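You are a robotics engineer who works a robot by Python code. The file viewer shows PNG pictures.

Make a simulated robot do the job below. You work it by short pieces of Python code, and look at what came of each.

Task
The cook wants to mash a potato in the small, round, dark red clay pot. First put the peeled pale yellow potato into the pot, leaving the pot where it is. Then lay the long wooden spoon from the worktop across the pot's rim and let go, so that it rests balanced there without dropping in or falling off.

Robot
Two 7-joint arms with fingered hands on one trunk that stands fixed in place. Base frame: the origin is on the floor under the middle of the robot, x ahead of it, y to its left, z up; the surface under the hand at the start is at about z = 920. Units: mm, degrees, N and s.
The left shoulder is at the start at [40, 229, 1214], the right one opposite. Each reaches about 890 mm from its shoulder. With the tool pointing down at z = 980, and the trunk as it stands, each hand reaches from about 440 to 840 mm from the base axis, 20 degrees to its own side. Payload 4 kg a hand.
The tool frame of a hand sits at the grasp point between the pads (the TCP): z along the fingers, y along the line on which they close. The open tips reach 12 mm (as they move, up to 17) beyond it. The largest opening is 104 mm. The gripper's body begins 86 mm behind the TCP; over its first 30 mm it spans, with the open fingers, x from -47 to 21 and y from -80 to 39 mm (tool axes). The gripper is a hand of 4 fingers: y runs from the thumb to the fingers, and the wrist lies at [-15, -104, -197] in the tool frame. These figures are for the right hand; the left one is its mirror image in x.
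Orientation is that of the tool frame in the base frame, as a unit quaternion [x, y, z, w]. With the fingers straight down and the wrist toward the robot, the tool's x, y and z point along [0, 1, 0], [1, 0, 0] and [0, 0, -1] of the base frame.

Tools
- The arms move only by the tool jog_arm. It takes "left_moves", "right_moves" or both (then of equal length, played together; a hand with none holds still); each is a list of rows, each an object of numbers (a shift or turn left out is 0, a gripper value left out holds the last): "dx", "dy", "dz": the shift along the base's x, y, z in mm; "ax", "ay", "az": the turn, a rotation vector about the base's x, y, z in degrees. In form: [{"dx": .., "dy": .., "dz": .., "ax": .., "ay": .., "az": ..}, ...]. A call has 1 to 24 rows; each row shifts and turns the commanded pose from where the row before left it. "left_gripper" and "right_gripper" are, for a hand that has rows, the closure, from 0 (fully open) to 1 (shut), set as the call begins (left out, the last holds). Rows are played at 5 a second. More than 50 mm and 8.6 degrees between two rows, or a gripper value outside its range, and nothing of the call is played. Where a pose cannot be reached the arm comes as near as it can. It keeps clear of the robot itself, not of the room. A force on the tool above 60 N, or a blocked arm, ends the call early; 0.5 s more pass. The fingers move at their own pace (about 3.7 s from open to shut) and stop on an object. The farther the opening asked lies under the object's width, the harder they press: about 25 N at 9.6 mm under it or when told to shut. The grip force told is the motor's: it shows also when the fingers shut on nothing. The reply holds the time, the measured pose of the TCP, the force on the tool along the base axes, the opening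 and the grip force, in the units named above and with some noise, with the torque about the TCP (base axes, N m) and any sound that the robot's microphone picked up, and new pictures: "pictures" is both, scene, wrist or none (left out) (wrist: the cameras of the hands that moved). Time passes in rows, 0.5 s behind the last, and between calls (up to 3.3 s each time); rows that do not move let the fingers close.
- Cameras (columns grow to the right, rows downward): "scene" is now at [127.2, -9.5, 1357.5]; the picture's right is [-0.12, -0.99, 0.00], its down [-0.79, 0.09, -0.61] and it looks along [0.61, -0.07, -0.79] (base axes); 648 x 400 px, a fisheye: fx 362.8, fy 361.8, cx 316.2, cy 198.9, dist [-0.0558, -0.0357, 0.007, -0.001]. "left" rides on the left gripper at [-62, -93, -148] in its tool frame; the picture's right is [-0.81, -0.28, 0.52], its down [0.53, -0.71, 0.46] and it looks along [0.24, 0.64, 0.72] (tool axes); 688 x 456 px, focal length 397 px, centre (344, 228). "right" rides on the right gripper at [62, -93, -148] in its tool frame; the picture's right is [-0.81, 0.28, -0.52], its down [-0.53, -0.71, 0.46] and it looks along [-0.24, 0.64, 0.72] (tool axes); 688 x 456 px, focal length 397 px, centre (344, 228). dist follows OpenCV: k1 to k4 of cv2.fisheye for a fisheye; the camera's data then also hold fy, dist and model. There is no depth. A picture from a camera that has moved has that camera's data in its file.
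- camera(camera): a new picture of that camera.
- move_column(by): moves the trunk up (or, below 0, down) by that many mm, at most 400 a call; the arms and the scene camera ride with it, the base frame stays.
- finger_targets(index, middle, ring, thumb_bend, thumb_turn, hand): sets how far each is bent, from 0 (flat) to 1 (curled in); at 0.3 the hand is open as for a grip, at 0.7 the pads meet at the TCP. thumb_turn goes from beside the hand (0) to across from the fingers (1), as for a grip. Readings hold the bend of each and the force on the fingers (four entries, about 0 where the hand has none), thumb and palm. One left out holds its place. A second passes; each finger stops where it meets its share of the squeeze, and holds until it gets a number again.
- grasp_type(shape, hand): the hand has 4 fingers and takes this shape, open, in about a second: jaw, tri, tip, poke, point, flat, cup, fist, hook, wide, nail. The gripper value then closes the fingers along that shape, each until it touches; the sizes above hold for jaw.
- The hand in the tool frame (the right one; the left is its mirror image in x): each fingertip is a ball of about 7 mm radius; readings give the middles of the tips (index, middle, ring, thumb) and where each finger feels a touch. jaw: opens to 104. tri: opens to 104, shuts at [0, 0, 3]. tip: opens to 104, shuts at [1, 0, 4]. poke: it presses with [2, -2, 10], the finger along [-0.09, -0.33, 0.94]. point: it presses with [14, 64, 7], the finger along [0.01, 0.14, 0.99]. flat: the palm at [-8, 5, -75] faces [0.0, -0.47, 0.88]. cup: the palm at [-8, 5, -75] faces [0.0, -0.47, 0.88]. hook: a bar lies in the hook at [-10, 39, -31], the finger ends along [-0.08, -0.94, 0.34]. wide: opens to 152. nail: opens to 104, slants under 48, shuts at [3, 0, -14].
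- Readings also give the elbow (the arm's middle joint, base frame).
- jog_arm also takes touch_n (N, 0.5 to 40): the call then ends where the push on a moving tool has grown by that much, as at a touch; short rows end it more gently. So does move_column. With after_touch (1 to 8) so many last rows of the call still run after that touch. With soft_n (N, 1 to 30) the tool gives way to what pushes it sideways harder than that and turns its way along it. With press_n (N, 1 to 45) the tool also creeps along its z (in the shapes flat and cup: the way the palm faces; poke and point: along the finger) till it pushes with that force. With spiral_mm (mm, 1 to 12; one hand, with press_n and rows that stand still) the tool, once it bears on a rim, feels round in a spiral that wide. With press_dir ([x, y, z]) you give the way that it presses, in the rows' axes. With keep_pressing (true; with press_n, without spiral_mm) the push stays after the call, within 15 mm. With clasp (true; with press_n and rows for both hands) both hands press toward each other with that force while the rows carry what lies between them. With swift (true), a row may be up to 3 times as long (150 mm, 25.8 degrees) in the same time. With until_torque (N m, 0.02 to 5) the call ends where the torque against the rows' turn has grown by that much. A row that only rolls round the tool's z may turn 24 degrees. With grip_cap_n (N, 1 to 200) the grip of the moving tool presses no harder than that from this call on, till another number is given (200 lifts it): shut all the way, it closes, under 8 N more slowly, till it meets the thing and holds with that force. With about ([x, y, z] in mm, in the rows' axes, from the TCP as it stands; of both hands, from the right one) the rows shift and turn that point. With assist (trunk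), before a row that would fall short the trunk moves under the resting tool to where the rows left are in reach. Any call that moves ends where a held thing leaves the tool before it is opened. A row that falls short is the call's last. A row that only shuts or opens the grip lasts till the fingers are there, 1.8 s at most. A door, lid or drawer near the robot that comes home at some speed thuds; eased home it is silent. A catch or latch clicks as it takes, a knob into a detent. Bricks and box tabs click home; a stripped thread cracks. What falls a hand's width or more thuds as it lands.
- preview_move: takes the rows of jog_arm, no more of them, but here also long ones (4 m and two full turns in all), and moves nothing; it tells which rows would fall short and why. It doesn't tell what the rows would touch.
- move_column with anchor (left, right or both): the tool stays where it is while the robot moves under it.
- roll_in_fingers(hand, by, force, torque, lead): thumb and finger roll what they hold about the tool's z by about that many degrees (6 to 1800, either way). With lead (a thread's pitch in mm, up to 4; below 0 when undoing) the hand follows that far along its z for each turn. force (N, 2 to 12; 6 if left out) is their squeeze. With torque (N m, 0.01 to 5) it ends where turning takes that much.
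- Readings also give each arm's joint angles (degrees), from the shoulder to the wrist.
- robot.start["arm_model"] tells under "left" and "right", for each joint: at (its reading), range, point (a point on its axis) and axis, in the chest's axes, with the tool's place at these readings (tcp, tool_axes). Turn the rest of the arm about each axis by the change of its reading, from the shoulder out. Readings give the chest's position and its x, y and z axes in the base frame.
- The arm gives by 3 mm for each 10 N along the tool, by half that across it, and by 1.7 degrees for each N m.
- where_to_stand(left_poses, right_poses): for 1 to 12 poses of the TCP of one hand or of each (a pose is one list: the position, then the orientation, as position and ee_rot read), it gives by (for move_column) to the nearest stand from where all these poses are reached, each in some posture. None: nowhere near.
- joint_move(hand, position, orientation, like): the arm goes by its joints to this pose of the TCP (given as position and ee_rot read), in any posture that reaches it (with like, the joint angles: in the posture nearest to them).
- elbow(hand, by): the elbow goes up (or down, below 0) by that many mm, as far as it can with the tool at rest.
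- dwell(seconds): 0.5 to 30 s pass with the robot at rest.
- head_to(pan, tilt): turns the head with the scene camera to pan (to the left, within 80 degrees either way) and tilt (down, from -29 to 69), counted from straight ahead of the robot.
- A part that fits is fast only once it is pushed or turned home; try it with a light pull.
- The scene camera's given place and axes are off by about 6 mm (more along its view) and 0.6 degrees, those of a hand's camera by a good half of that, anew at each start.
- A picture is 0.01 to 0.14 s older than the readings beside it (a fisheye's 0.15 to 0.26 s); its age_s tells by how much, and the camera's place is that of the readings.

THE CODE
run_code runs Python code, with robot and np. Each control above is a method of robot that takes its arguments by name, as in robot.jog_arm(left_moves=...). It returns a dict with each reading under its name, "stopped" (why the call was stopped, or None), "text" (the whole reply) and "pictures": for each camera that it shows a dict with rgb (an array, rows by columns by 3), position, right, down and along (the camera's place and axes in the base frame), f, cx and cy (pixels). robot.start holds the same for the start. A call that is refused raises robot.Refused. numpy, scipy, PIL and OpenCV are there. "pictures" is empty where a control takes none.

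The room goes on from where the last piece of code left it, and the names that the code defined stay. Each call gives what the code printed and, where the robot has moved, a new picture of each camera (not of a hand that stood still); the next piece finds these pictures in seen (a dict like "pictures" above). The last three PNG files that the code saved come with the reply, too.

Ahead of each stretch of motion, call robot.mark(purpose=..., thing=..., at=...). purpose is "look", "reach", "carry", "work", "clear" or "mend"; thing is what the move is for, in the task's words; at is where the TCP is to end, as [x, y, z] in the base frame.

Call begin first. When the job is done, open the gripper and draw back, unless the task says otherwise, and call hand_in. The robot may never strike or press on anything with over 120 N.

Request:
begin()

```text
The code runs in /workdir/runs/start0.
clock: 0.0
left_position: [479.2, 194.3, 1400.8]
left_ee_rot: [0.706, 0.708, 0.001, -0.001]
left_force: [0.0, 0.1, -0.3]
left_ft_torque: [-0.04, -0.01, 0.0]
left_width: 103.8
left_gripper_force: 0.1
left_shape: jaw
left_bend: [0.3, 0.3, 0.3, 0.3, 0.97]
left_finger forces: [0.1, 0.1, 0.0, 0.0, 0.1, 0.0]
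left_fingertips: [[-6.1, 58.3, 3.1], [11.0, 58.8, 3.6], [28.1, 59.9, 0.2], [0.6, -58.9, 1.8]]
left_joint angles: [127.9, 40.2, -70.9, 93.1, 91.2, -109.3, 53.1]
left_elbow: [258.6, 429.0, 1394.7]
right_position: [587.1, -223.8, 1374.7]
right_ee_rot: [0.709, 0.705, -0.001, 0.001]
right_force: [0.3, -0.6, -1.0]
right_ft_torque: [0.03, -0.01, 0.0]
right_width: 103.8
right_gripper_force: 0.0
right_shape: jaw
right_bend: [0.3, 0.3, 0.3, 0.3, 0.97]
right_finger forces: [0.0, 0.1, 0.0, 0.1, 0.0, 0.0]
right_fingertips: [[6.5, 58.4, 3.9], [-11.1, 59.1, 3.9], [-28.2, 59.8, -0.2], [-0.7, -58.7, 2.3]]
right_joint angles: [128.1, 37.2, -85.4, 76.4, -91.0, 94.9, -140.8]
right_elbow: [268.5, -412.0, 1398.2]
trunk travel left (down, up): [-419.0, 88.0]
chest position: [16.7, -0.9, 1213.2]
chest axes: [[0.9999, -0.0005, -0.0136], [0.0005, 1.0, 0.0], [0.0136, 0.0, 0.9999]]
head pan, tilt: [-6.9, 51.5]
at 0 s; pictures: scene, right, left
```

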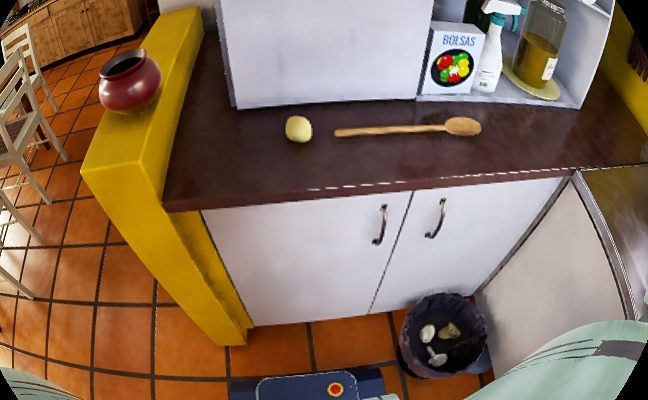

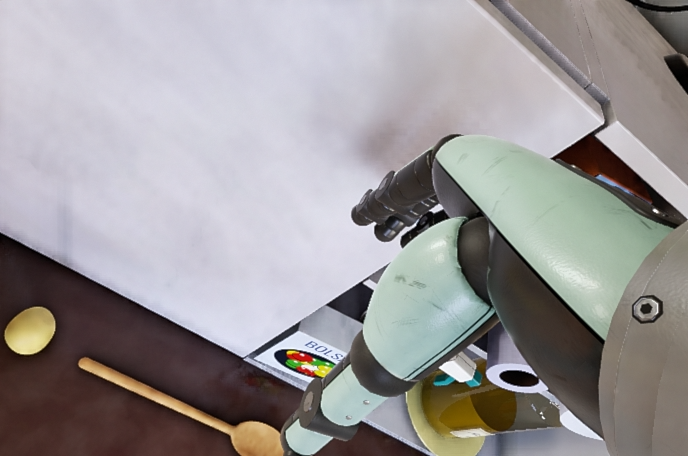

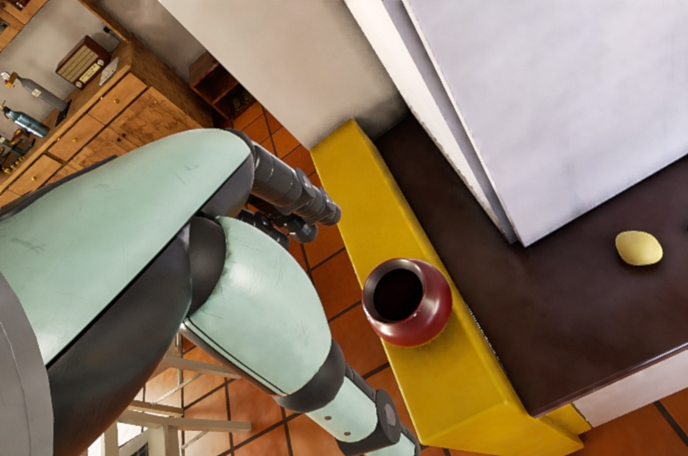

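```python
import cv2, json
from PIL import Image
S=robot.start
print(S.keys())
for k,v in S['pictures'].items():
    print(k,{a:b for a,b in v.items() if a!='rgb'})
print(S['arm_model'])
for k,v in S['pictures'].items():
    Image.fromarray(v['rgb']).resize((v['rgb'].shape[1]*2,v['rgb'].shape[0]*2),Image.LANCZOS).save(f's_{k}.png')
```

```text
dict_keys(['stopped', 'text', 'clock', 'left_position', 'left_ee_rot', 'left_force', 'left_ft_torque', 'left_width', 'left_gripper_force', 'left_shape', 'left_bend', 'left_finger forces', 'left_fingertips', 'left_joint angles', 'left_elbow', 'right_position', 'right_ee_rot', 'right_force', 'right_ft_torque', 'right_width', 'right_gripper_force', 'right_shape', 'right_bend', 'right_finger forces', 'right_fingertips', 'right_joint angles', 'right_elbow', 'trunk travel left (down, up)', 'chest position', 'chest axes', 'head pan, tilt', 'pictures', 'arm_model'])
scene {'position': array([ 127.2,   -9.5, 1357.5]), 'right': array([-0.1202, -0.9927,  0.0016]), 'down': array([-0.7852,  0.0941, -0.6121]), 'along': array([ 0.6075, -0.0749, -0.7908]), 'f': 362.8, 'cx': 316.2, 'cy': 198.9, 'fy': 361.8, 'dist': array([-0.0558, -0.0357,  0.007 , -0.001 ]), 'model': 'fisheye', 'age_s': 0.195}
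right {'position': array([ 495.5, -160.4, 1522.5]), 'right': array([ 0.2718, -0.81  ,  0.5198]), 'down': array([-0.7159, -0.531 , -0.4533]), 'along': array([ 0.6432, -0.2489, -0.7241]), 'f': 397.4, 'cx': 344.0, 'cy': 228.0, 'age_s': 0.046}
left {'position': array([ 386.2,  133.1, 1548.3]), 'right': array([-0.2733, -0.8114, -0.5168]), 'down': array([-0.7149,  0.5308, -0.4552]), 'along': array([ 0.6436,  0.245 , -0.7251]), 'f': 397.4, 'cx': 344.0, 'cy': 228.0, 'age_s': 0.046}
{'left': {'at': [127.94, 40.23, -70.87, 93.12, 91.16, -109.3, 53.15], 'range': [[-66.0, 170.0], [-23.0, 147.0], [-147.0, 147.0], [2.0, 144.0], [-164.0, 164.0], [-115.0, 115.0], [-172.0, 172.0]], 'point': [[23.5, 157.9, 0.7], [23.5, 228.9, 0.7], [85.0, 295.7, 50.0], [236.9, 429.5, 184.6], [279.5, 371.6, 261.8], [330.6, 209.6, 392.7], [364.9, 209.7, 349.7]], 'axis': [[0.0, -1.0, 0.0], [-0.6256, 0.0, 0.7802], [-0.5956, -0.6459, -0.4776], [0.7561, -0.2501, -0.6047], [-0.2383, 0.7554, -0.6104], [-0.6247, -0.6005, -0.4992], [-0.6231, -0.002, 0.7821]], 'slides': [False, False, False, False, False, False, False], 'tcp': [440.4, 195.0, 198.4], 'tool_axes': [[-0.002, 1.0, 0.001], [0.9996, 0.002, 0.0269], [0.0269, 0.0011, -0.9996]]}, 'right': {'at': [128.1, 37.21, -85.35, 76.37, -91.02, 94.85, -140.8], 'range': [[-66.0, 170.0], [-23.0, 147.0], [-147.0, 147.0], [2.0, 144.0], [-164.0, 164.0], [-115.0, 115.0], [-172.0, 172.0]], 'point': [[23.5, -157.9, 0.7], [23.5, -228.9, 0.7], [87.5, -291.4, 52.4], [249.8, -413.1, 186.4], [320.9, -373.2, 253.2], [439.5, -238.2, 370.5], [473.8, -238.4, 327.5]], 'axis': [[0.0, -1.0, 0.0], [0.6277, 0.0, -0.7785], [0.62, -0.6047, 0.4999], [-0.6638, -0.0646, 0.7451], [0.5526, 0.629, 0.5468], [-0.4921, 0.7758, -0.395], [0.6235, -0.0026, -0.7818]], 'slides': [False, False, False, False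, False, False, False], 'tcp': [549.3, -223.7, 176.1], 'tool_axes': [[0.0027, 1.0, -0.0011], [0.9996, -0.0026, 0.0274], [0.0274, -0.0012, -0.9996]]}}
at 0 s; pictures: s_scene.png, s_right.png, s_left.png
```

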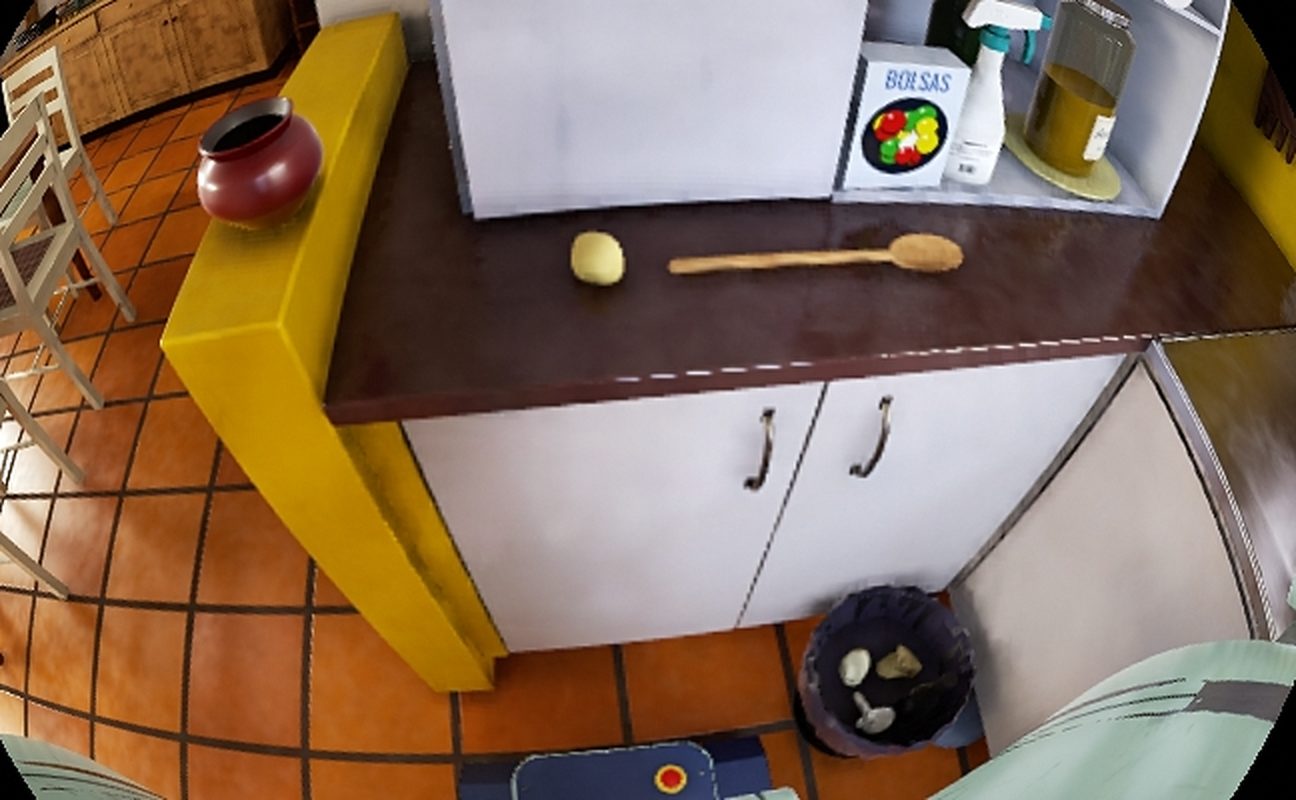

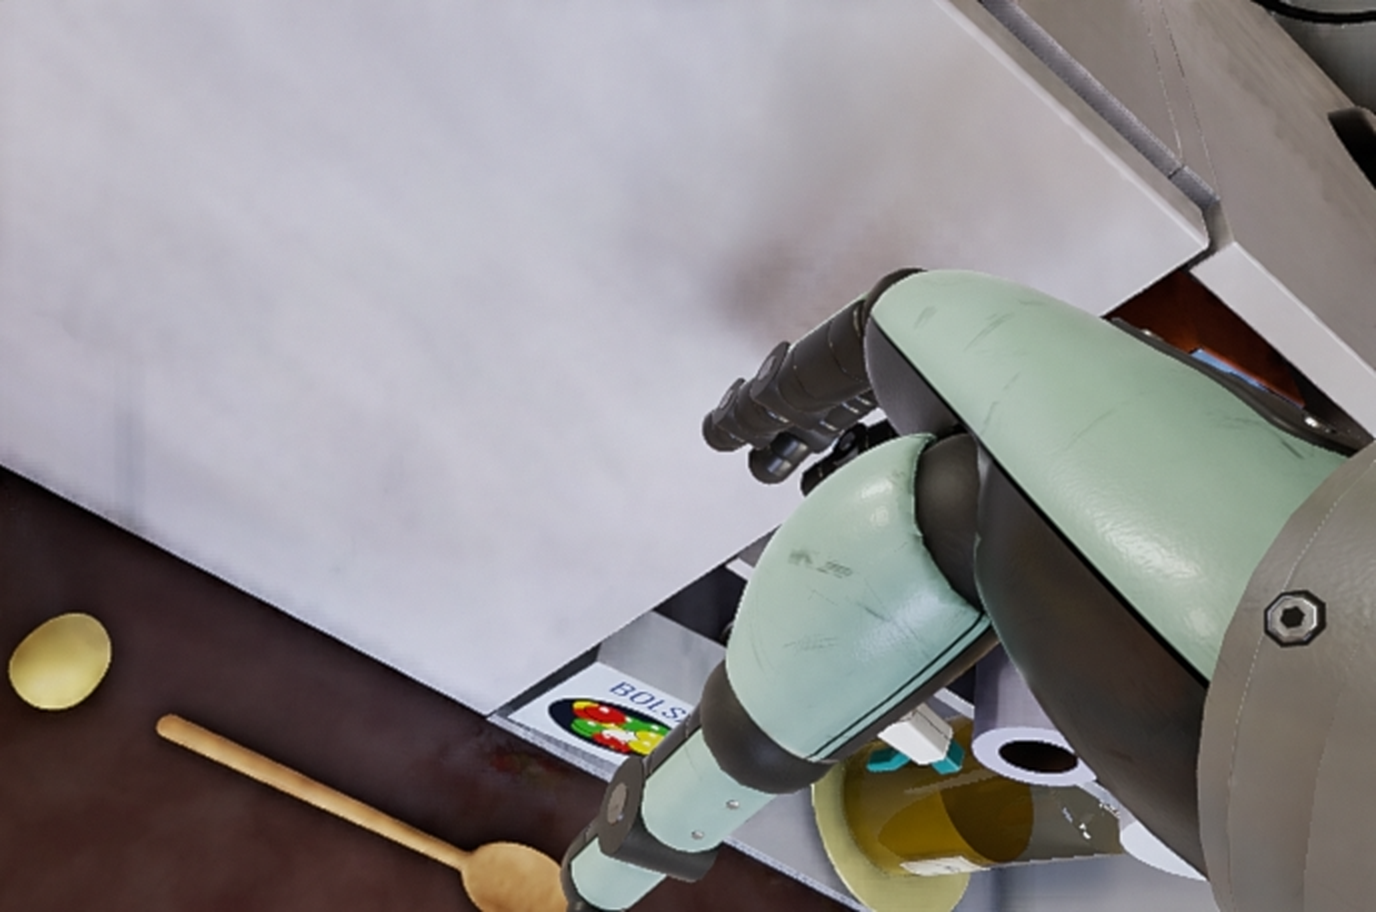

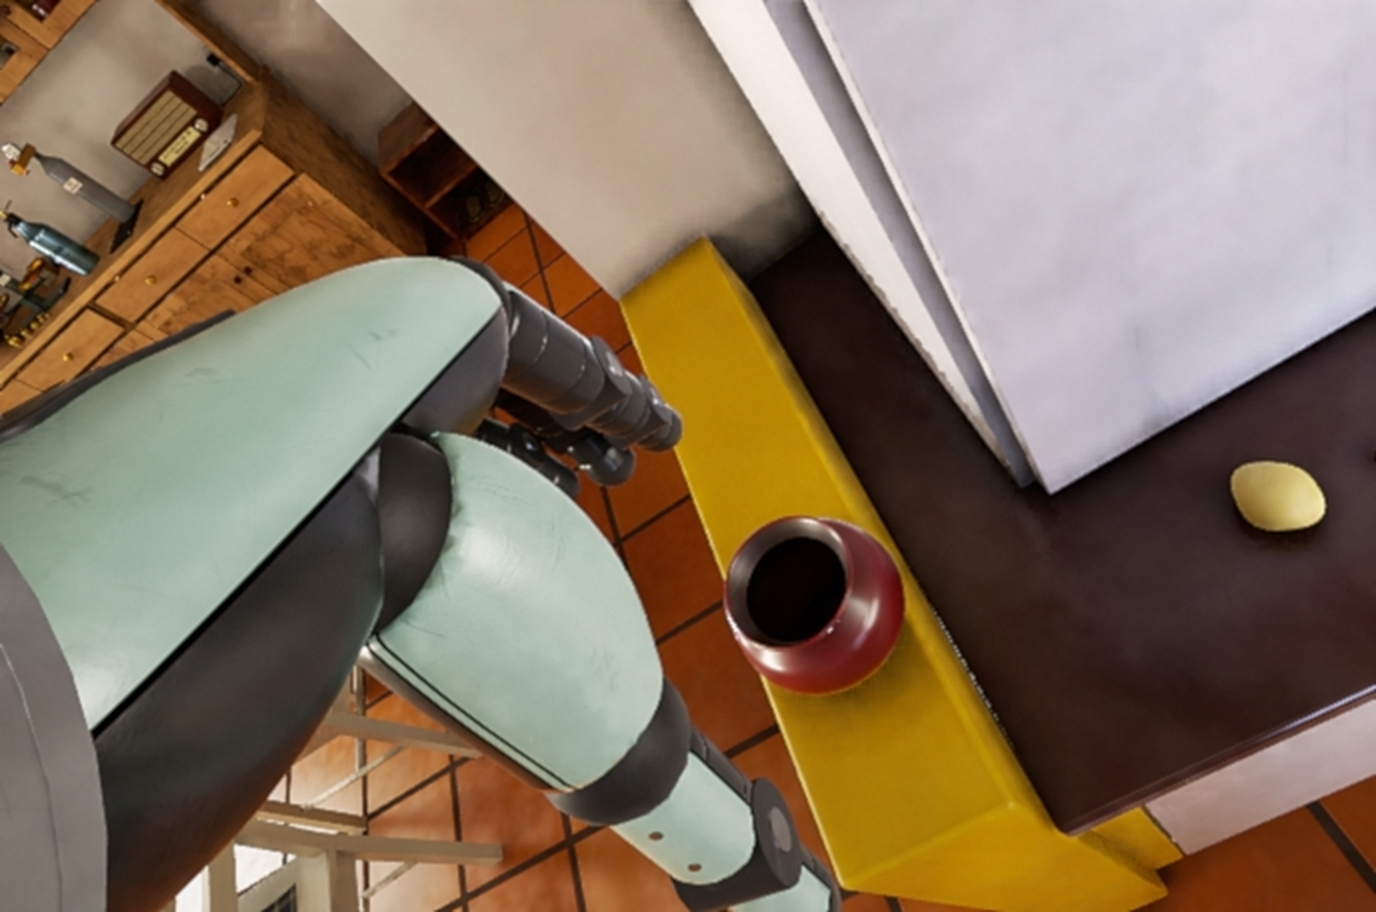

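```python
from scipy.spatial.transform import Rotation as Rot
from scipy.optimize import least_squares
np.set_printoptions(precision=1,suppress=True)
def ray(p,u,v):
    if p.get('model')=='fisheye':
        K=np.array([[p['f'],0,p['cx']],[0,p['fy'],p['cy']],[0,0,1.]])
        x,y=cv2.fisheye.undistortPoints(np.array([[[u,v]]],float),K,np.array(p['dist'],float))[0,0]
    else:
        x=(u-p['cx'])/p['f'];y=(v-p['cy'])/p['f']
    d=x*np.array(p['right'])+y*np.array(p['down'])+np.array(p['along'])
    return np.array(p['position'],float),d/np.linalg.norm(d)
def proj(p,X):
    X=np.atleast_2d(np.array(X,float))-p['position']
    c=np.stack([X@p['right'],X@p['down'],X@p['along']],1)
    if p.get('model')=='fisheye':
        r=np.hypot(c[:,0],c[:,1]);th=np.arctan2(r,c[:,2]);k=p['dist']
        td=th*(1+k[0]*th**2+k[1]*th**4+k[2]*th**6+k[3]*th**8)
        return np.stack([p['cx']+p['f']*td*c[:,0]/r,p['cy']+p['fy']*td*c[:,1]/r],1)
    return np.stack([p['cx']+p['f']*c[:,0]/c[:,2],p['cy']+p['f']*c[:,1]/c[:,2]],1)
def onz(p,u,v,z):
    o,d=ray(p,u,v);return o+d*(z-o[2])/d[2]
def tri(*obs):
    A=np.zeros((3,3));b=np.zeros(3);rs=[ray(*o) for o in obs]
    for o,d in rs:
        M=np.eye(3)-np.outer(d,d);A+=M;b+=M@o
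    X=np.linalg.solve(A,b)
    return X,[round(float(np.linalg.norm(np.cross(X-o,d))),1) for o,d in rs]
def crop(p,x0,y0,x1,y1,s,name,pts=None,gamma=1.0,grid=10):
    im=p['rgb'][y0:y1,x0:x1]
    if gamma!=1: im=(255*(im/255.)**gamma).astype(np.uint8)
    im=cv2.resize(im,None,fx=s,fy=s,interpolation=cv2.INTER_CUBIC).copy()
    for x in range((x0//grid+1)*grid,x1,grid):
        X=int((x-x0+.5)*s);cv2.line(im,(X,0),(X,8),(0,255,0),1);cv2.putText(im,str(x),(X-12,20),0,.38,(0,255,0),1)
    for y in range((y0//grid+1)*grid,y1,grid):
        Y=int((y-y0+.5)*s);cv2.line(im,(0,Y),(8,Y),(0,255,0),1);cv2.putText(im,str(y),(10,Y+4),0,.38,(0,255,0),1)
    if pts is not None:
        for u,v in pts: cv2.circle(im,(int((u-x0+.5)*s),int((v-y0+.5)*s)),1,(0,255,255),-1)
    Image.fromarray(im).save(name)
P0=S['pictures'];sc,L,R=P0['scene'],P0['left'],P0['right']
print('potato',tri((sc,298.5,129),(L,639,248),(R,30,330.5)))
print('potato LR',tri((L,639,248),(R,30,330.5)))
print('spoon end',tri((sc,334.5,133),(R,79,361)))
print('spoon neck',tri((sc,445,127.5),(R,232,430)))
print('cab corner L',tri((sc,237.5,109),(L,525.5,246.5)))
print('cab corner R',tri((sc,416,99),(R,243,358)))
print('ledge corner',tri((sc,140.5,163),(L,505,402)),tri((sc,81,172),(L,421,444)))
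print('worktop corner',tri((sc,163,203),(L,533,416)))
print('pot rim',tri((sc,123,64),(L,393,291)))
crop(sc,85,35,175,125,10,'a.png');crop(L,350,245,465,360,8,'b.png',gamma=.7);crop(sc,275,100,495,160,6,'c.png')
```

```text
potato (array([606.4, -41.3, 939.4]), [4.3, 4.2, 2.8])
potato LR (array([605.9, -43.5, 941.7]), [2.8, 2.8])
spoon end (array([ 605.2, -103. ,  922.7]), [1.8, 1.8])
spoon neck (array([ 605.5, -319.1,  923.4]), [0.7, 0.7])
cab corner L (array([687.7,  72.4, 936.2]), [2.3, 2.3])
cab corner R (array([ 698.3, -289.5,  923.5]), [0.2, 0.2])
ledge corner (array([ 489.8,  204.2, 1011.8]), [0.8, 0.8]) (array([ 487.2,  319.4, 1014.8]), [1.0, 1.0])
worktop corner (array([477. , 191.7, 930. ]), [1.3, 1.3])
pot rim (array([ 642.2,  251.2, 1104.4]), [0.0, 0.0])
at 0 s; pictures: a.png, b.png, c.png
```

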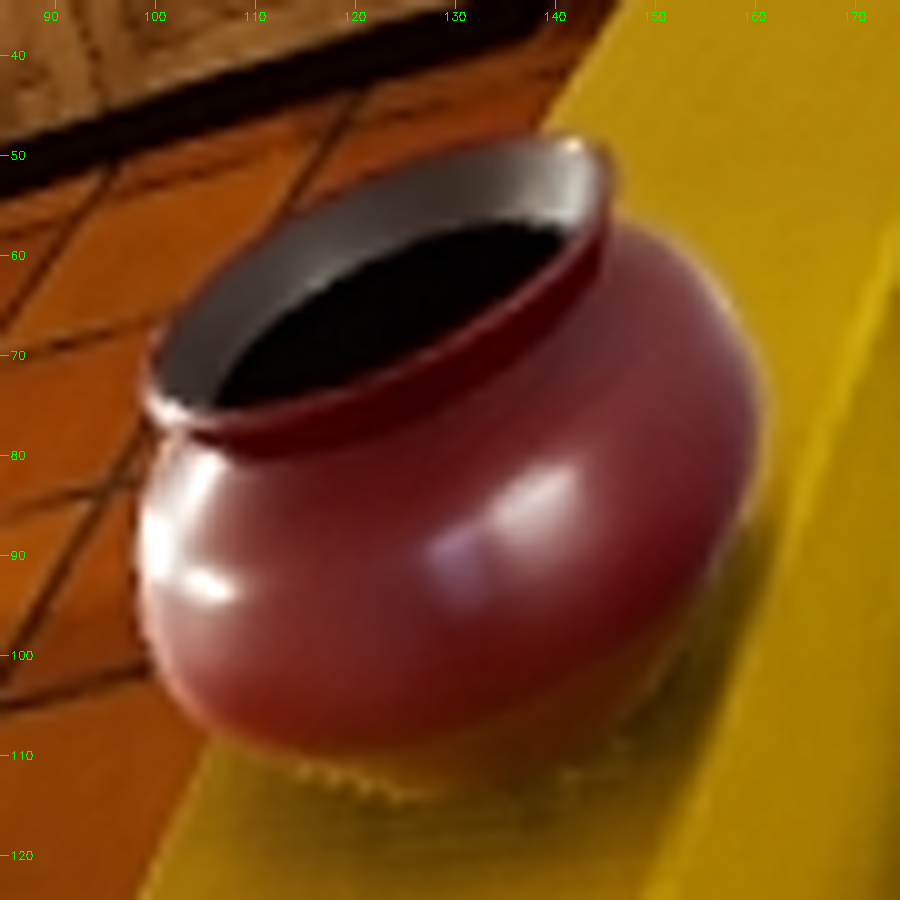

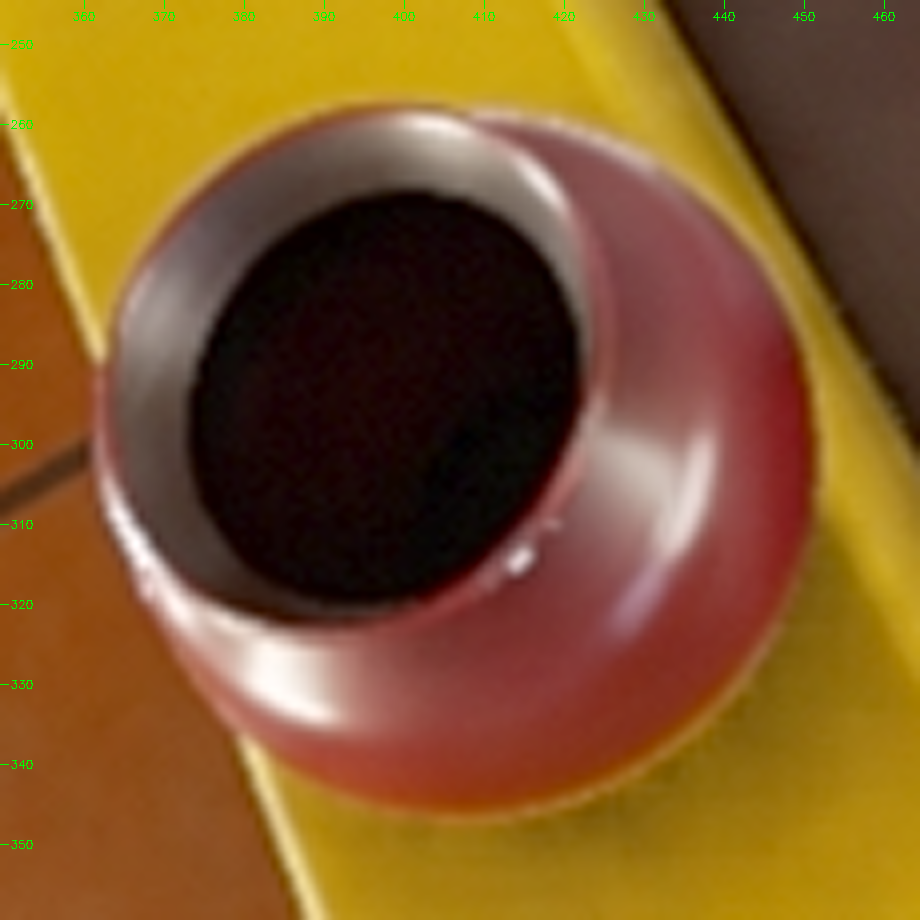

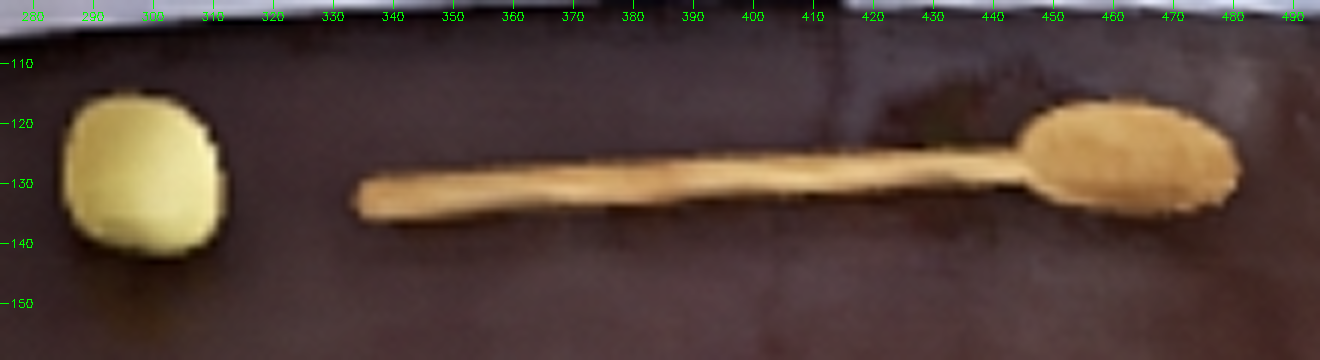

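```python
rimL=[(362.5,297),(364,285),(370,272),(380,263),(395,258),(407,259),(417,265),(423,277),(424.5,290),(421,303),(413,313),(402,320.5),(389,323.5),(377,322),(367,314)]
rimS=[(99.5,73),(102,66),(110,59),(120,53),(130,49.5),(140,48),(144.5,51),(143,57),(136,63.5),(127,70),(117,74.5),(107,76.5),(101,76)]
neckL=[(373,297),(376,284),(385,273),(400,268.5),(413,272),(420,282),(393,319.5),(382,316),(375,307)]
neckS=[(106,74),(110,68),(118,62),(127,58),(136,56.5),(140.5,57.5)]
th=np.linspace(0,2*np.pi,720)
def circ(c,r): return np.stack([c[0]+r*np.cos(th),c[1]+r*np.sin(th),c[2]+0*th],1)
def fitc(obs,x0):
    def f(x):
        out=[]
        for p,pts in obs:
            q=proj(p,circ(x[:3],x[3]))
            out+= [np.min(np.linalg.norm(q-np.array(a),axis=1)) for a in pts]
        return out
    r=least_squares(f,x0,diff_step=1e-4);return r.x,np.round(r.fun,1)
print(fitc([(L,rimL),(sc,rimS)],[642,251,1104,42]))
print(fitc([(L,neckL),(sc,neckS)],[642,251,1094,32]))
def contour(p,box,fn):
    x0,y0,x1,y1=box
    im=cv2.resize(p['rgb'][y0:y1,x0:x1],None,fx=4,fy=4,interpolation=cv2.INTER_CUBIC).astype(float)
    m=fn(im).astype(np.uint8)
    cs,_=cv2.findContours(m,cv2.RETR_EXTERNAL,cv2.CHAIN_APPROX_NONE)
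    c=max(cs,key=cv2.contourArea)[:,0,:].astype(float)
    return (c+.5)/4-.5+[x0,y0]
for p,box in [(sc,(280,110,318,146)),(L,(608,225,670,272)),(R,(0,300,62,360))]:
    c=contour(p,box,lambda im:(im[...,1]>95)&(im[...,1]-im[...,2]>15))
    W=np.array([onz(p,u,v,940) for u,v in c])
    print(cv2.fitEllipse(W[:,:2].astype(np.float32)))
c=contour(sc,(325,110,490,145),lambda im:(im[...,0]>135)&(im[...,0]-im[...,2]>35))
W=np.array([onz(sc,u,v,926) for u,v in c])
for y in np.arange(-95,-420,-10):
    m=abs(W[:,1]-y)<1.5
    if m.any(): print(y,W[m,0].min().round(1),W[m,0].max().round(1),np.ptp(W[m,0]).round(1))
crop(R,0,295,300,456,5,'a.png',grid=20);crop(L,600,215,680,285,10,'b.png');crop(sc,425,105,495,145,16,'c.png')
```

```text
(array([ 641. ,  250.5, 1110.6,   44.2]), array([0.9, 0.7, 0.3, 0.4, 0.3, 0.7, 0.9, 0.2, 0.2, 0.5, 0.2, 0.4, 0.5,
       0.5, 0.5, 0.1, 0.1, 0.3, 0.3, 0.5, 0.2, 1.3, 1. , 1. , 0.1, 0.1,
       0.1, 0.7]))
(array([ 640.3,  249.8, 1098.8,   34.7]), array([0.4, 0. , 0.5, 0.1, 0.4, 0.1, 0.1, 0. , 0.4, 0.5, 0.3, 0.2, 0. ,
       0.3, 0.6]))
((607.7241821289062, -37.046112060546875), (46.586463928222656, 71.66061401367188), 95.6363525390625)
((605.7738037109375, -45.204376220703125), (44.80839920043945, 56.72915267944336), 96.86053466796875)
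((609.8861083984375, -42.45948791503906), (45.17072296142578, 55.86750030517578), 111.83663940429688)
-105 594.8 610.6 15.8
-115 594.4 610.9 16.5
-125 594.9 611.4 16.6
-135 595.9 611.1 15.2
-145 596.9 610.9 14.0
-155 597.3 611.9 14.6
-165 595.1 612.0 16.9
-175 594.9 611.9 17.0
-185 594.1 611.0 16.9
-195 594.8 611.0 16.1
-205 596.1 611.7 15.6
-215 596.8 611.7 14.9
-225 596.7 611.1 14.4
-235 595.4 611.9 16.6
-245 595.4 611.3 15.9
-255 595.0 611.4 16.4
-265 595.8 611.0 15.2
-275 596.7 611.9 15.2
-285 598.3 610.8 12.5
-295 596.4 611.1 14.7
-305 596.1 610.7 14.6
-315 594.9 611.1 16.3
-325 585.8 620.6 34.8
-335 584.7 628.2 43.4
-345 585.1 632.0 46.9
-355 585.5 635.0 49.5
-365 583.0 634.9 51.9
-375 582.1 634.8 52.8
-385 583.9 632.4 48.5
-395 589.7 626.7 37.1
-405 608.6 617.2 8.6
at 0 s; pictures: a.png, b.png, c.png
```

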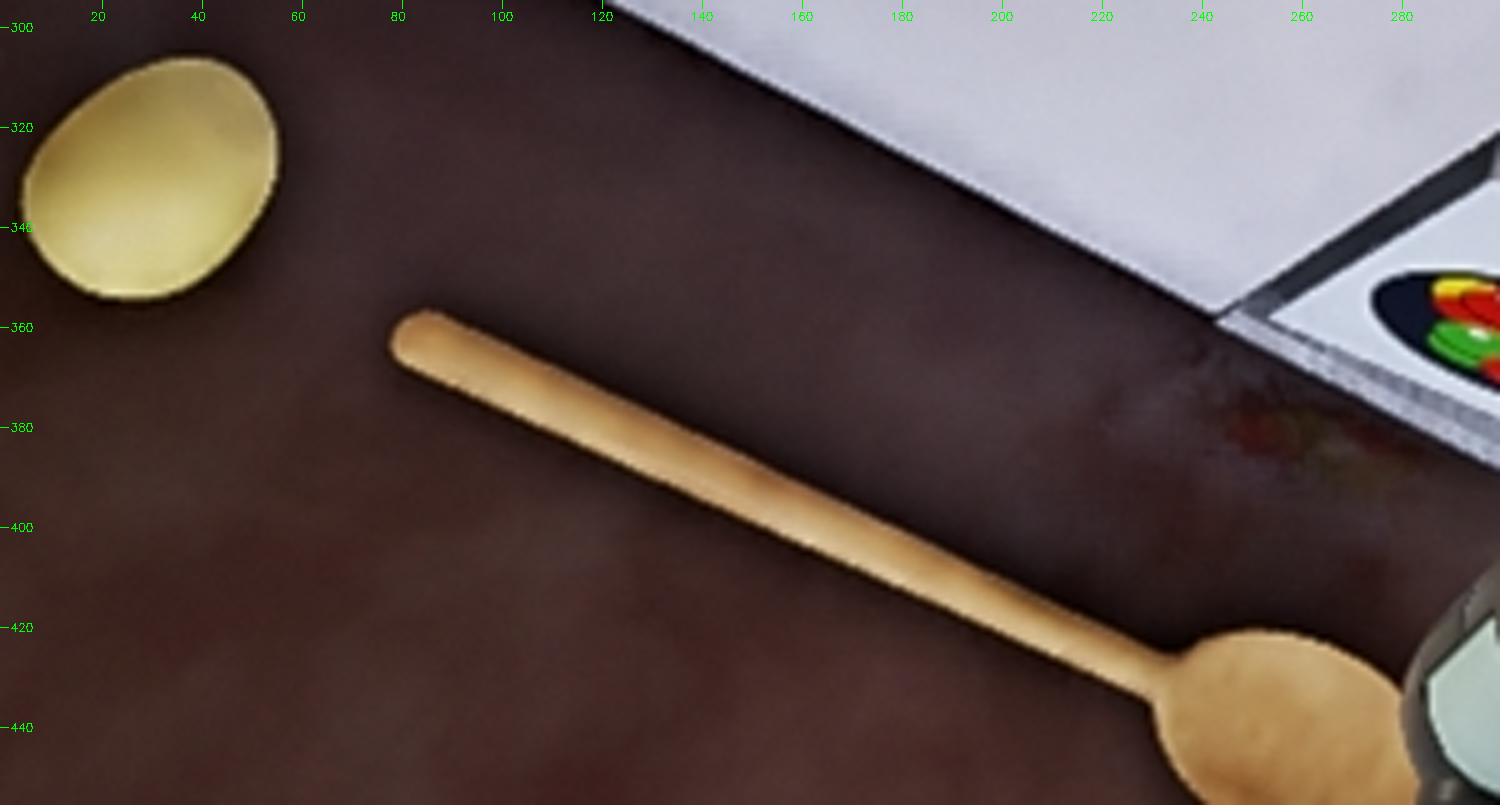

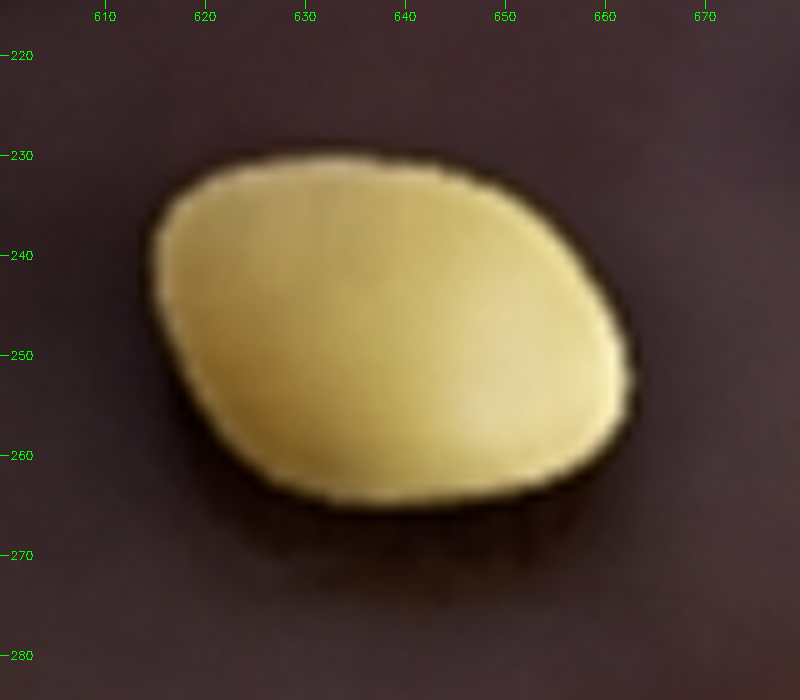

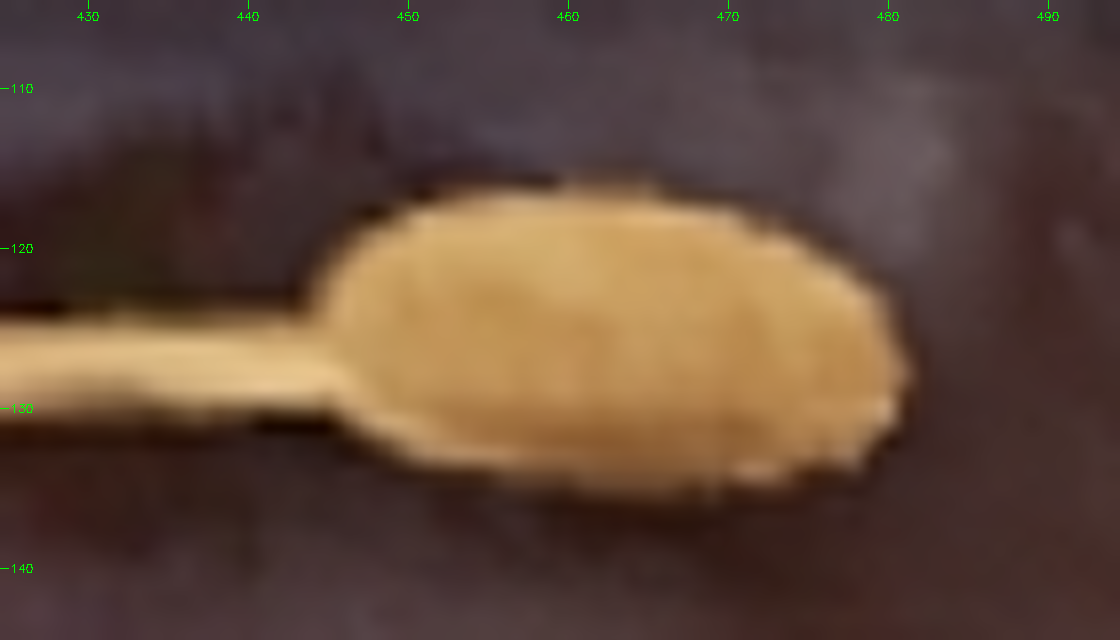

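```python
cons=[]
for p,box in [(sc,(280,110,318,146)),(L,(608,225,670,272)),(R,(0,300,62,360))]:
    cons.append((p,contour(p,box,lambda im:(im[...,1]>95)&(im[...,1]-im[...,2]>15))[::8]))
def fit_ell(cons,x0):
    def f(x):
        out=[]
        Rm=Rot.from_euler('z',x[6],degrees=True).as_matrix()
        for i,(p,c) in enumerate(cons):
            off=x[7+2*i:9+2*i]
            for u,v in c:
                o,d=ray(p,u+off[0],v+off[1])
                o2=(Rm.T@(o-x[:3]))/x[3:6];d2=(Rm.T@d)/x[3:6];d2/=np.linalg.norm(d2)
                out.append((np.linalg.norm(np.cross(o2,d2))-1)*22)
            out+=list(off*0.2)
        return out
    r=least_squares(f,list(x0)+[0]*(2*len(cons)));return r.x,np.std(r.fun)
print(fit_ell(cons,[607,-42,940,28,22,20,15]))
R0=Rot.from_matrix(np.array([[0,1,0],[1,0,0],[0,0,-1.]]).T)
def ori(yaw=0,tilt=0,lean=0):
    # tilt>0: fingers point more forward (wrist back); lean>0: wrist toward +y (before yaw)
    return Rot.from_euler('z',yaw,degrees=True)*Rot.from_euler('y',-tilt,degrees=True)*Rot.from_euler('x',-lean,degrees=True)*R0
def row(p0,r0,p1,r1):
    d=np.array(p1,float)-p0;a=(r1*r0.inv()).as_rotvec(degrees=True)
    return dict(dx=float(d[0]),dy=float(d[1]),dz=float(d[2]),ax=float(a[0]),ay=float(a[1]),az=float(a[2]))
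cmd={h:(np.array(S[h+'_position'],float),Rot.from_quat(S[h+'_ee_rot'])) for h in('left','right')}
def prev(h,wps):
    p,r=cmd[h];rows=[]
    for q,s in wps:
        rows.append(row(p,r,q,s));p,r=np.array(q,float),s
    return robot.preview_move(**{h+'_moves':rows})['text']
print(prev('left',[((600,-43,1040),ori(-75)),((607,-43,942),ori(-75)),((600,-20,1170),ori(-70)),((641,250,1170),ori(-40)),((641,250,1110),ori(-40)),((600,250,1200),ori(-40)),((590,-265,1000),ori(0,3,8)),((603,-265,928),ori(0,3,8)),((603,-275,928),ori(0,0,0))]))
for t in (0,5,10):
    print(t,prev('right',[((590,-275,1030),ori(0,0)),((603,-275,928),ori(0,0)),((570,-230,1150),ori(0,0)),((560,50,1160),ori(20,t)),((641,250,1150),ori(35,t)),((641,250,1115),ori(35,t))]))
```

```text
(array([611.7, -37.3, 924.8,  28.4,  22.6,  20. ,  19.2,   0.2,   4.5,
        -9.1,   4.2,  -2.5,  -0.2]), np.float64(0.7910244902343827))
left hand would fall short: row 8, 9 (row 8: joint 2 at its end (1 is at the shoulder); short by 35.0 mm and 0.0 degrees; no clear posture reaches the last pose from here; it does with the tool turned by [-21.0, -21.0, 0.0] degrees about the base axes; with assist the robot looks for a place from which the rows are in reach)
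left fingertips at the last pose, as now bent (base frame): [[658.0, -280.0, 924.0], [659.0, -263.0, 923.0], [661.0, -246.0, 927.0], [541.0, -274.0, 925.0]]
0 right hand would fall short: row 5, 6 (row 5: joint 2 at its end (1 is at the shoulder); short by 22.0 mm and 1.0 degrees; no clear posture reaches the last pose from here; it does with the tool turned by [30.0, -5.0, 0.0] degrees about the base axes; with assist the robot looks for a place from which the rows are in reach)
right fingertips at the last pose, as now bent (base frame): [[683.0, 288.0, 1112.0], [693.0, 275.0, 1111.0], [703.0, 261.0, 1115.0], [590.0, 216.0, 1113.0]]
5 every row is in reach
right fingertips at the last pose, as now bent (base frame): [[683.0, 288.0, 1117.0], [693.0, 275.0, 1116.0], [703.0, 261.0, 1120.0], [591.0, 216.0, 1108.0]]
10 every row is in reach
right fingertips at the last pose, as now bent (base frame): [[682.0, 288.0, 1122.0], [693.0, 275.0, 1121.0], [702.0, 260.0, 1125.0], [591.0, 217.0, 1102.0]]
at 0 s; pictures: scene
```

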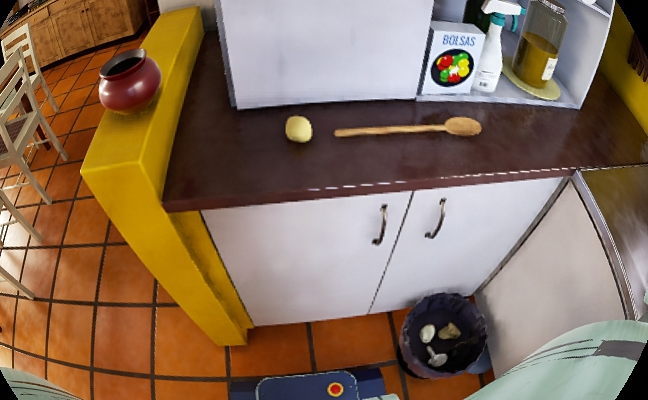

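```python
from scipy.interpolate import PchipInterpolator
def path(h,wps,step=42,ang=7.5,nmin=2,n=None):
    p0,r0=cmd[h]
    Ps=np.array([p0]+[w[0] for w in wps],float)
    Vs=np.array([np.zeros(3)]+[(w[1]*r0.inv()).as_rotvec(degrees=True) for w in wps])
    seg=np.maximum(np.linalg.norm(np.diff(Ps,axis=0),axis=1)/step,np.linalg.norm(np.diff(Vs,axis=0),axis=1)/ang)+1e-6
    s=np.r_[0,np.cumsum(seg)]
    F=PchipInterpolator(s,np.c_[Ps,Vs])
    ss=np.linspace(0,s[-1],600);Q=F(ss)
    c=np.r_[0,np.cumsum(np.maximum(np.linalg.norm(np.diff(Q[:,:3],axis=0),axis=1)/step,np.linalg.norm(np.diff(Q[:,3:],axis=0),axis=1)/ang)+1e-9)]
    N=n or max(nmin,int(np.ceil(c[-1]))+2)
    w=np.minimum(1,np.minimum(np.arange(1,N+1),np.arange(N,0,-1))/3.)
    u=np.cumsum(w)/w.sum()*c[-1]
    Q=F(np.interp(u,c,ss))
    rows=[];p,r=p0,r0;poses=[]
    for q in Q:
        r1=Rot.from_rotvec(q[3:],degrees=True)*r0
        rows.append(row(p,r,q[:3],r1));p,r=q[:3],r1;poses.append((p,r))
    return rows,poses
def show(o,h):
    print('stopped',o['stopped'],'t',o['clock'])
    for k in ('position','ee_rot','force','ft_torque','width','gripper_force','bend','finger forces','fingertips','joint angles','elbow'):
        print(' ',k,o.get(h+'_'+k))
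def go(h,wps,grip=None,step=42,ang=7.5,nmin=2,extra=0,**kw):
    rows,poses=path(h,wps,step,ang,nmin)
    a={h+'_moves':rows+[{}]*extra}
    if grip is not None:a[h+'_gripper']=grip
    o=robot.jog_arm(**a,**kw)
    if o['stopped']: cmd[h]=(np.array(o[h+'_position'],float),Rot.from_quat(o[h+'_ee_rot']))
    else: cmd[h]=poses[-1]
    return o
wps=[((595,-35,1110),ori(-65)),((605,-43,1010),ori(-71))]
rows,poses=path('left',wps)
t=robot.preview_move(left_moves=rows)['text'];print(len(rows),t)
if 'every row' in t:
    robot.mark(purpose='reach',thing='peeled pale yellow potato',at=[607,-43,942])
    o=robot.grasp_type(shape='tri',hand='left')
    o=go('left',wps,grip=0.25);print(o['text'])
```

```text
15 every row is in reach
left fingertips at the last pose, as now bent (base frame): [[616.0, -99.0, 1006.0], [632.0, -94.0, 1005.0], [648.0, -90.0, 1009.0], [583.0, 14.0, 1007.0]]
clock: 5.0
left_position: [603.6, -43.3, 1008.1]
left_ee_rot: [0.986, 0.164, 0.0, 0.002]
left_force: [-0.3, 0.1, -0.1]
left_ft_torque: [-0.02, -0.03, -0.01]
left_width: 78.2
left_gripper_force: 0.2
left_shape: tri
left_bend: [0.4, 0.4, 0.95, 0.4, 0.99]
left_finger forces: [0.0, 0.0, 0.1, 0.0, 0.0, 0.1]
left_fingertips: [[-8.7, 45.3, 4.1], [9.2, 45.2, 3.7], [25.6, -7.0, -55.9], [0.1, -46.4, 2.5]]
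left_joint angles: [82.5, 18.5, -78.2, 77.5, 89.6, -61.2, -15.3]
left_elbow: [375.1, 310.2, 1176.9]
right_position: [587.8, -224.6, 1373.7]
right_ee_rot: [0.709, 0.705, -0.001, 0.001]
right_force: [0.4, -0.1, 0.2]
right_ft_torque: [0.05, 0.0, 0.05]
right_width: 103.8
right_gripper_force: 0.0
right_shape: jaw
right_bend: [0.3, 0.3, 0.3, 0.3, 0.97]
right_finger forces: [0.1, 0.1, 0.1, 0.0, 0.1, 0.0]
right_fingertips: [[6.5, 58.4, 3.9], [-11.1, 59.1, 3.9], [-28.2, 59.8, -0.2], [-0.7, -58.7, 2.3]]
right_joint angles: [128.1, 37.3, -85.4, 76.5, -91.0, 94.9, -140.8]
right_elbow: [267.5, -411.1, 1400.8]
left joints allow a turn about the tool's z of: [50.0, -150.0]
trunk travel left (down, up): [-419.0, 88.0]
chest position: [16.9, -0.9, 1213.3]
chest axes: [[0.9999, -0.0002, -0.0137], [0.0002, 1.0, 0.0], [0.0137, 0.0, 0.9999]]
head pan, tilt: [-6.9, 51.5]
at 5 s; pictures: scene, left
```

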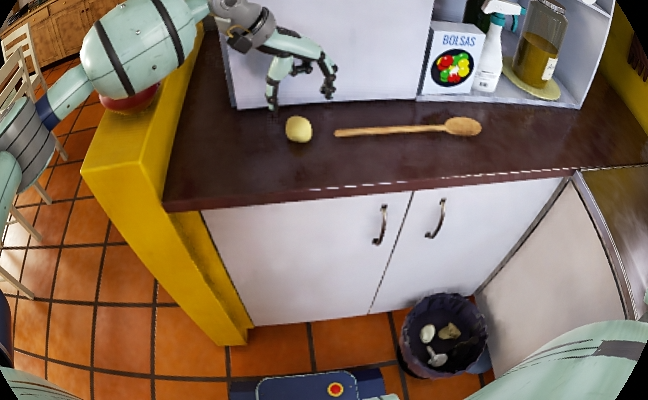

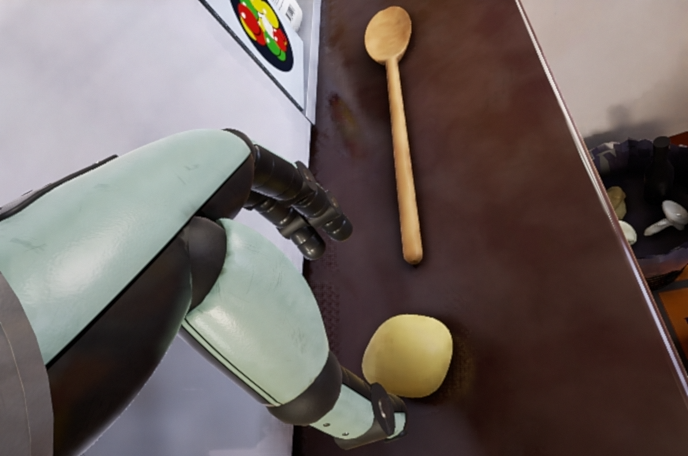

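```python
L1=seen['left'];sc1=seen['scene']
c=contour(L1,(355,305,460,405),lambda im:(im[...,1]>85)&(im[...,1]-im[...,2]>25)&(im[...,0]>im[...,1]-3))
c=c[~((c[:,0]<400)&(c[:,1]>375))][::16]
cons2=cons+[(L1,c)]
def fit_ell(cons,x0,sig):
    def f(x):
        out=[]
        Rm=Rot.from_euler('z',x[6],degrees=True).as_matrix()
        for i,(p,c) in enumerate(cons):
            off=x[7+3*i:10+3*i]
            for u,v in c:
                o,d=ray(p,u,v);o=o+off
                o2=(Rm.T@(o-x[:3]))/x[3:6];d2=(Rm.T@d)/x[3:6];d2/=np.linalg.norm(d2)
                out.append((np.linalg.norm(np.cross(o2,d2))-1)*22*np.sqrt(8/len(c)))
            out+=list(off/sig[i])
        return out
    r=least_squares(f,list(x0)+[0]*(3*len(cons)));return r.x,np.std(r.fun)
print(fit_ell(cons2,[607,-42,940,28,22,20,15],[7,5,5,2.5]))
print('spoon end',tri((sc,334.5,133),(R,79,361),(L1,413.5,262)),tri((R,79,361),(L1,413.5,262)))
print('spoon neck',tri((sc,445,127.5),(R,232,430),(L1,391.5,61)),tri((R,232,430),(L1,391.5,61)))
print('cab corner R',tri((sc,416,99),(R,243,358),(L1,312,123)))
crop(L1,340,0,450,140,7,'a.png');crop(L1,340,220,480,420,5,'b.png',grid=20)
def tipsw(o,h): return Rot.from_quat(o[h+'_ee_rot']).apply(np.array(o[h+'_fingertips']))+o[h+'_position']
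crop(sc1,250,40,350,150,8,'c.png',pts=proj(sc1,tipsw(o,'left')))
print(proj(L1,tipsw(o,'left')))
```

```text
(array([608.6, -40.7, 930.5,  28.1,  22.3,  19.8,  15.6,  -1. ,  -3.5,
        -7. ,  -0.5,   7.2,   0.1,  -2.7,   0.3,  -1.5,   0.9,  -1.4,
         1.2]), np.float64(0.3913056296602177))
spoon end (array([ 603.5, -102.5,  922.4]), [2.5, 2.4, 3.0]) (array([ 604.4, -104.5,  915.6]), [1.5, 1.5])
spoon neck (array([ 602.6, -318. ,  926.6]), [0.5, 2.6, 2.4]) (array([ 602.6, -317.7,  927.3]), [2.5, 2.5])
cab corner R (array([ 697.3, -289.4,  923.5]), [0.8, 0.9, 1.6])
[[339.  226.2]
 [312.3 243.5]
 [214.4 303.8]
 [382.  403.6]]
at 5 s; pictures: a.png, b.png, c.png
```

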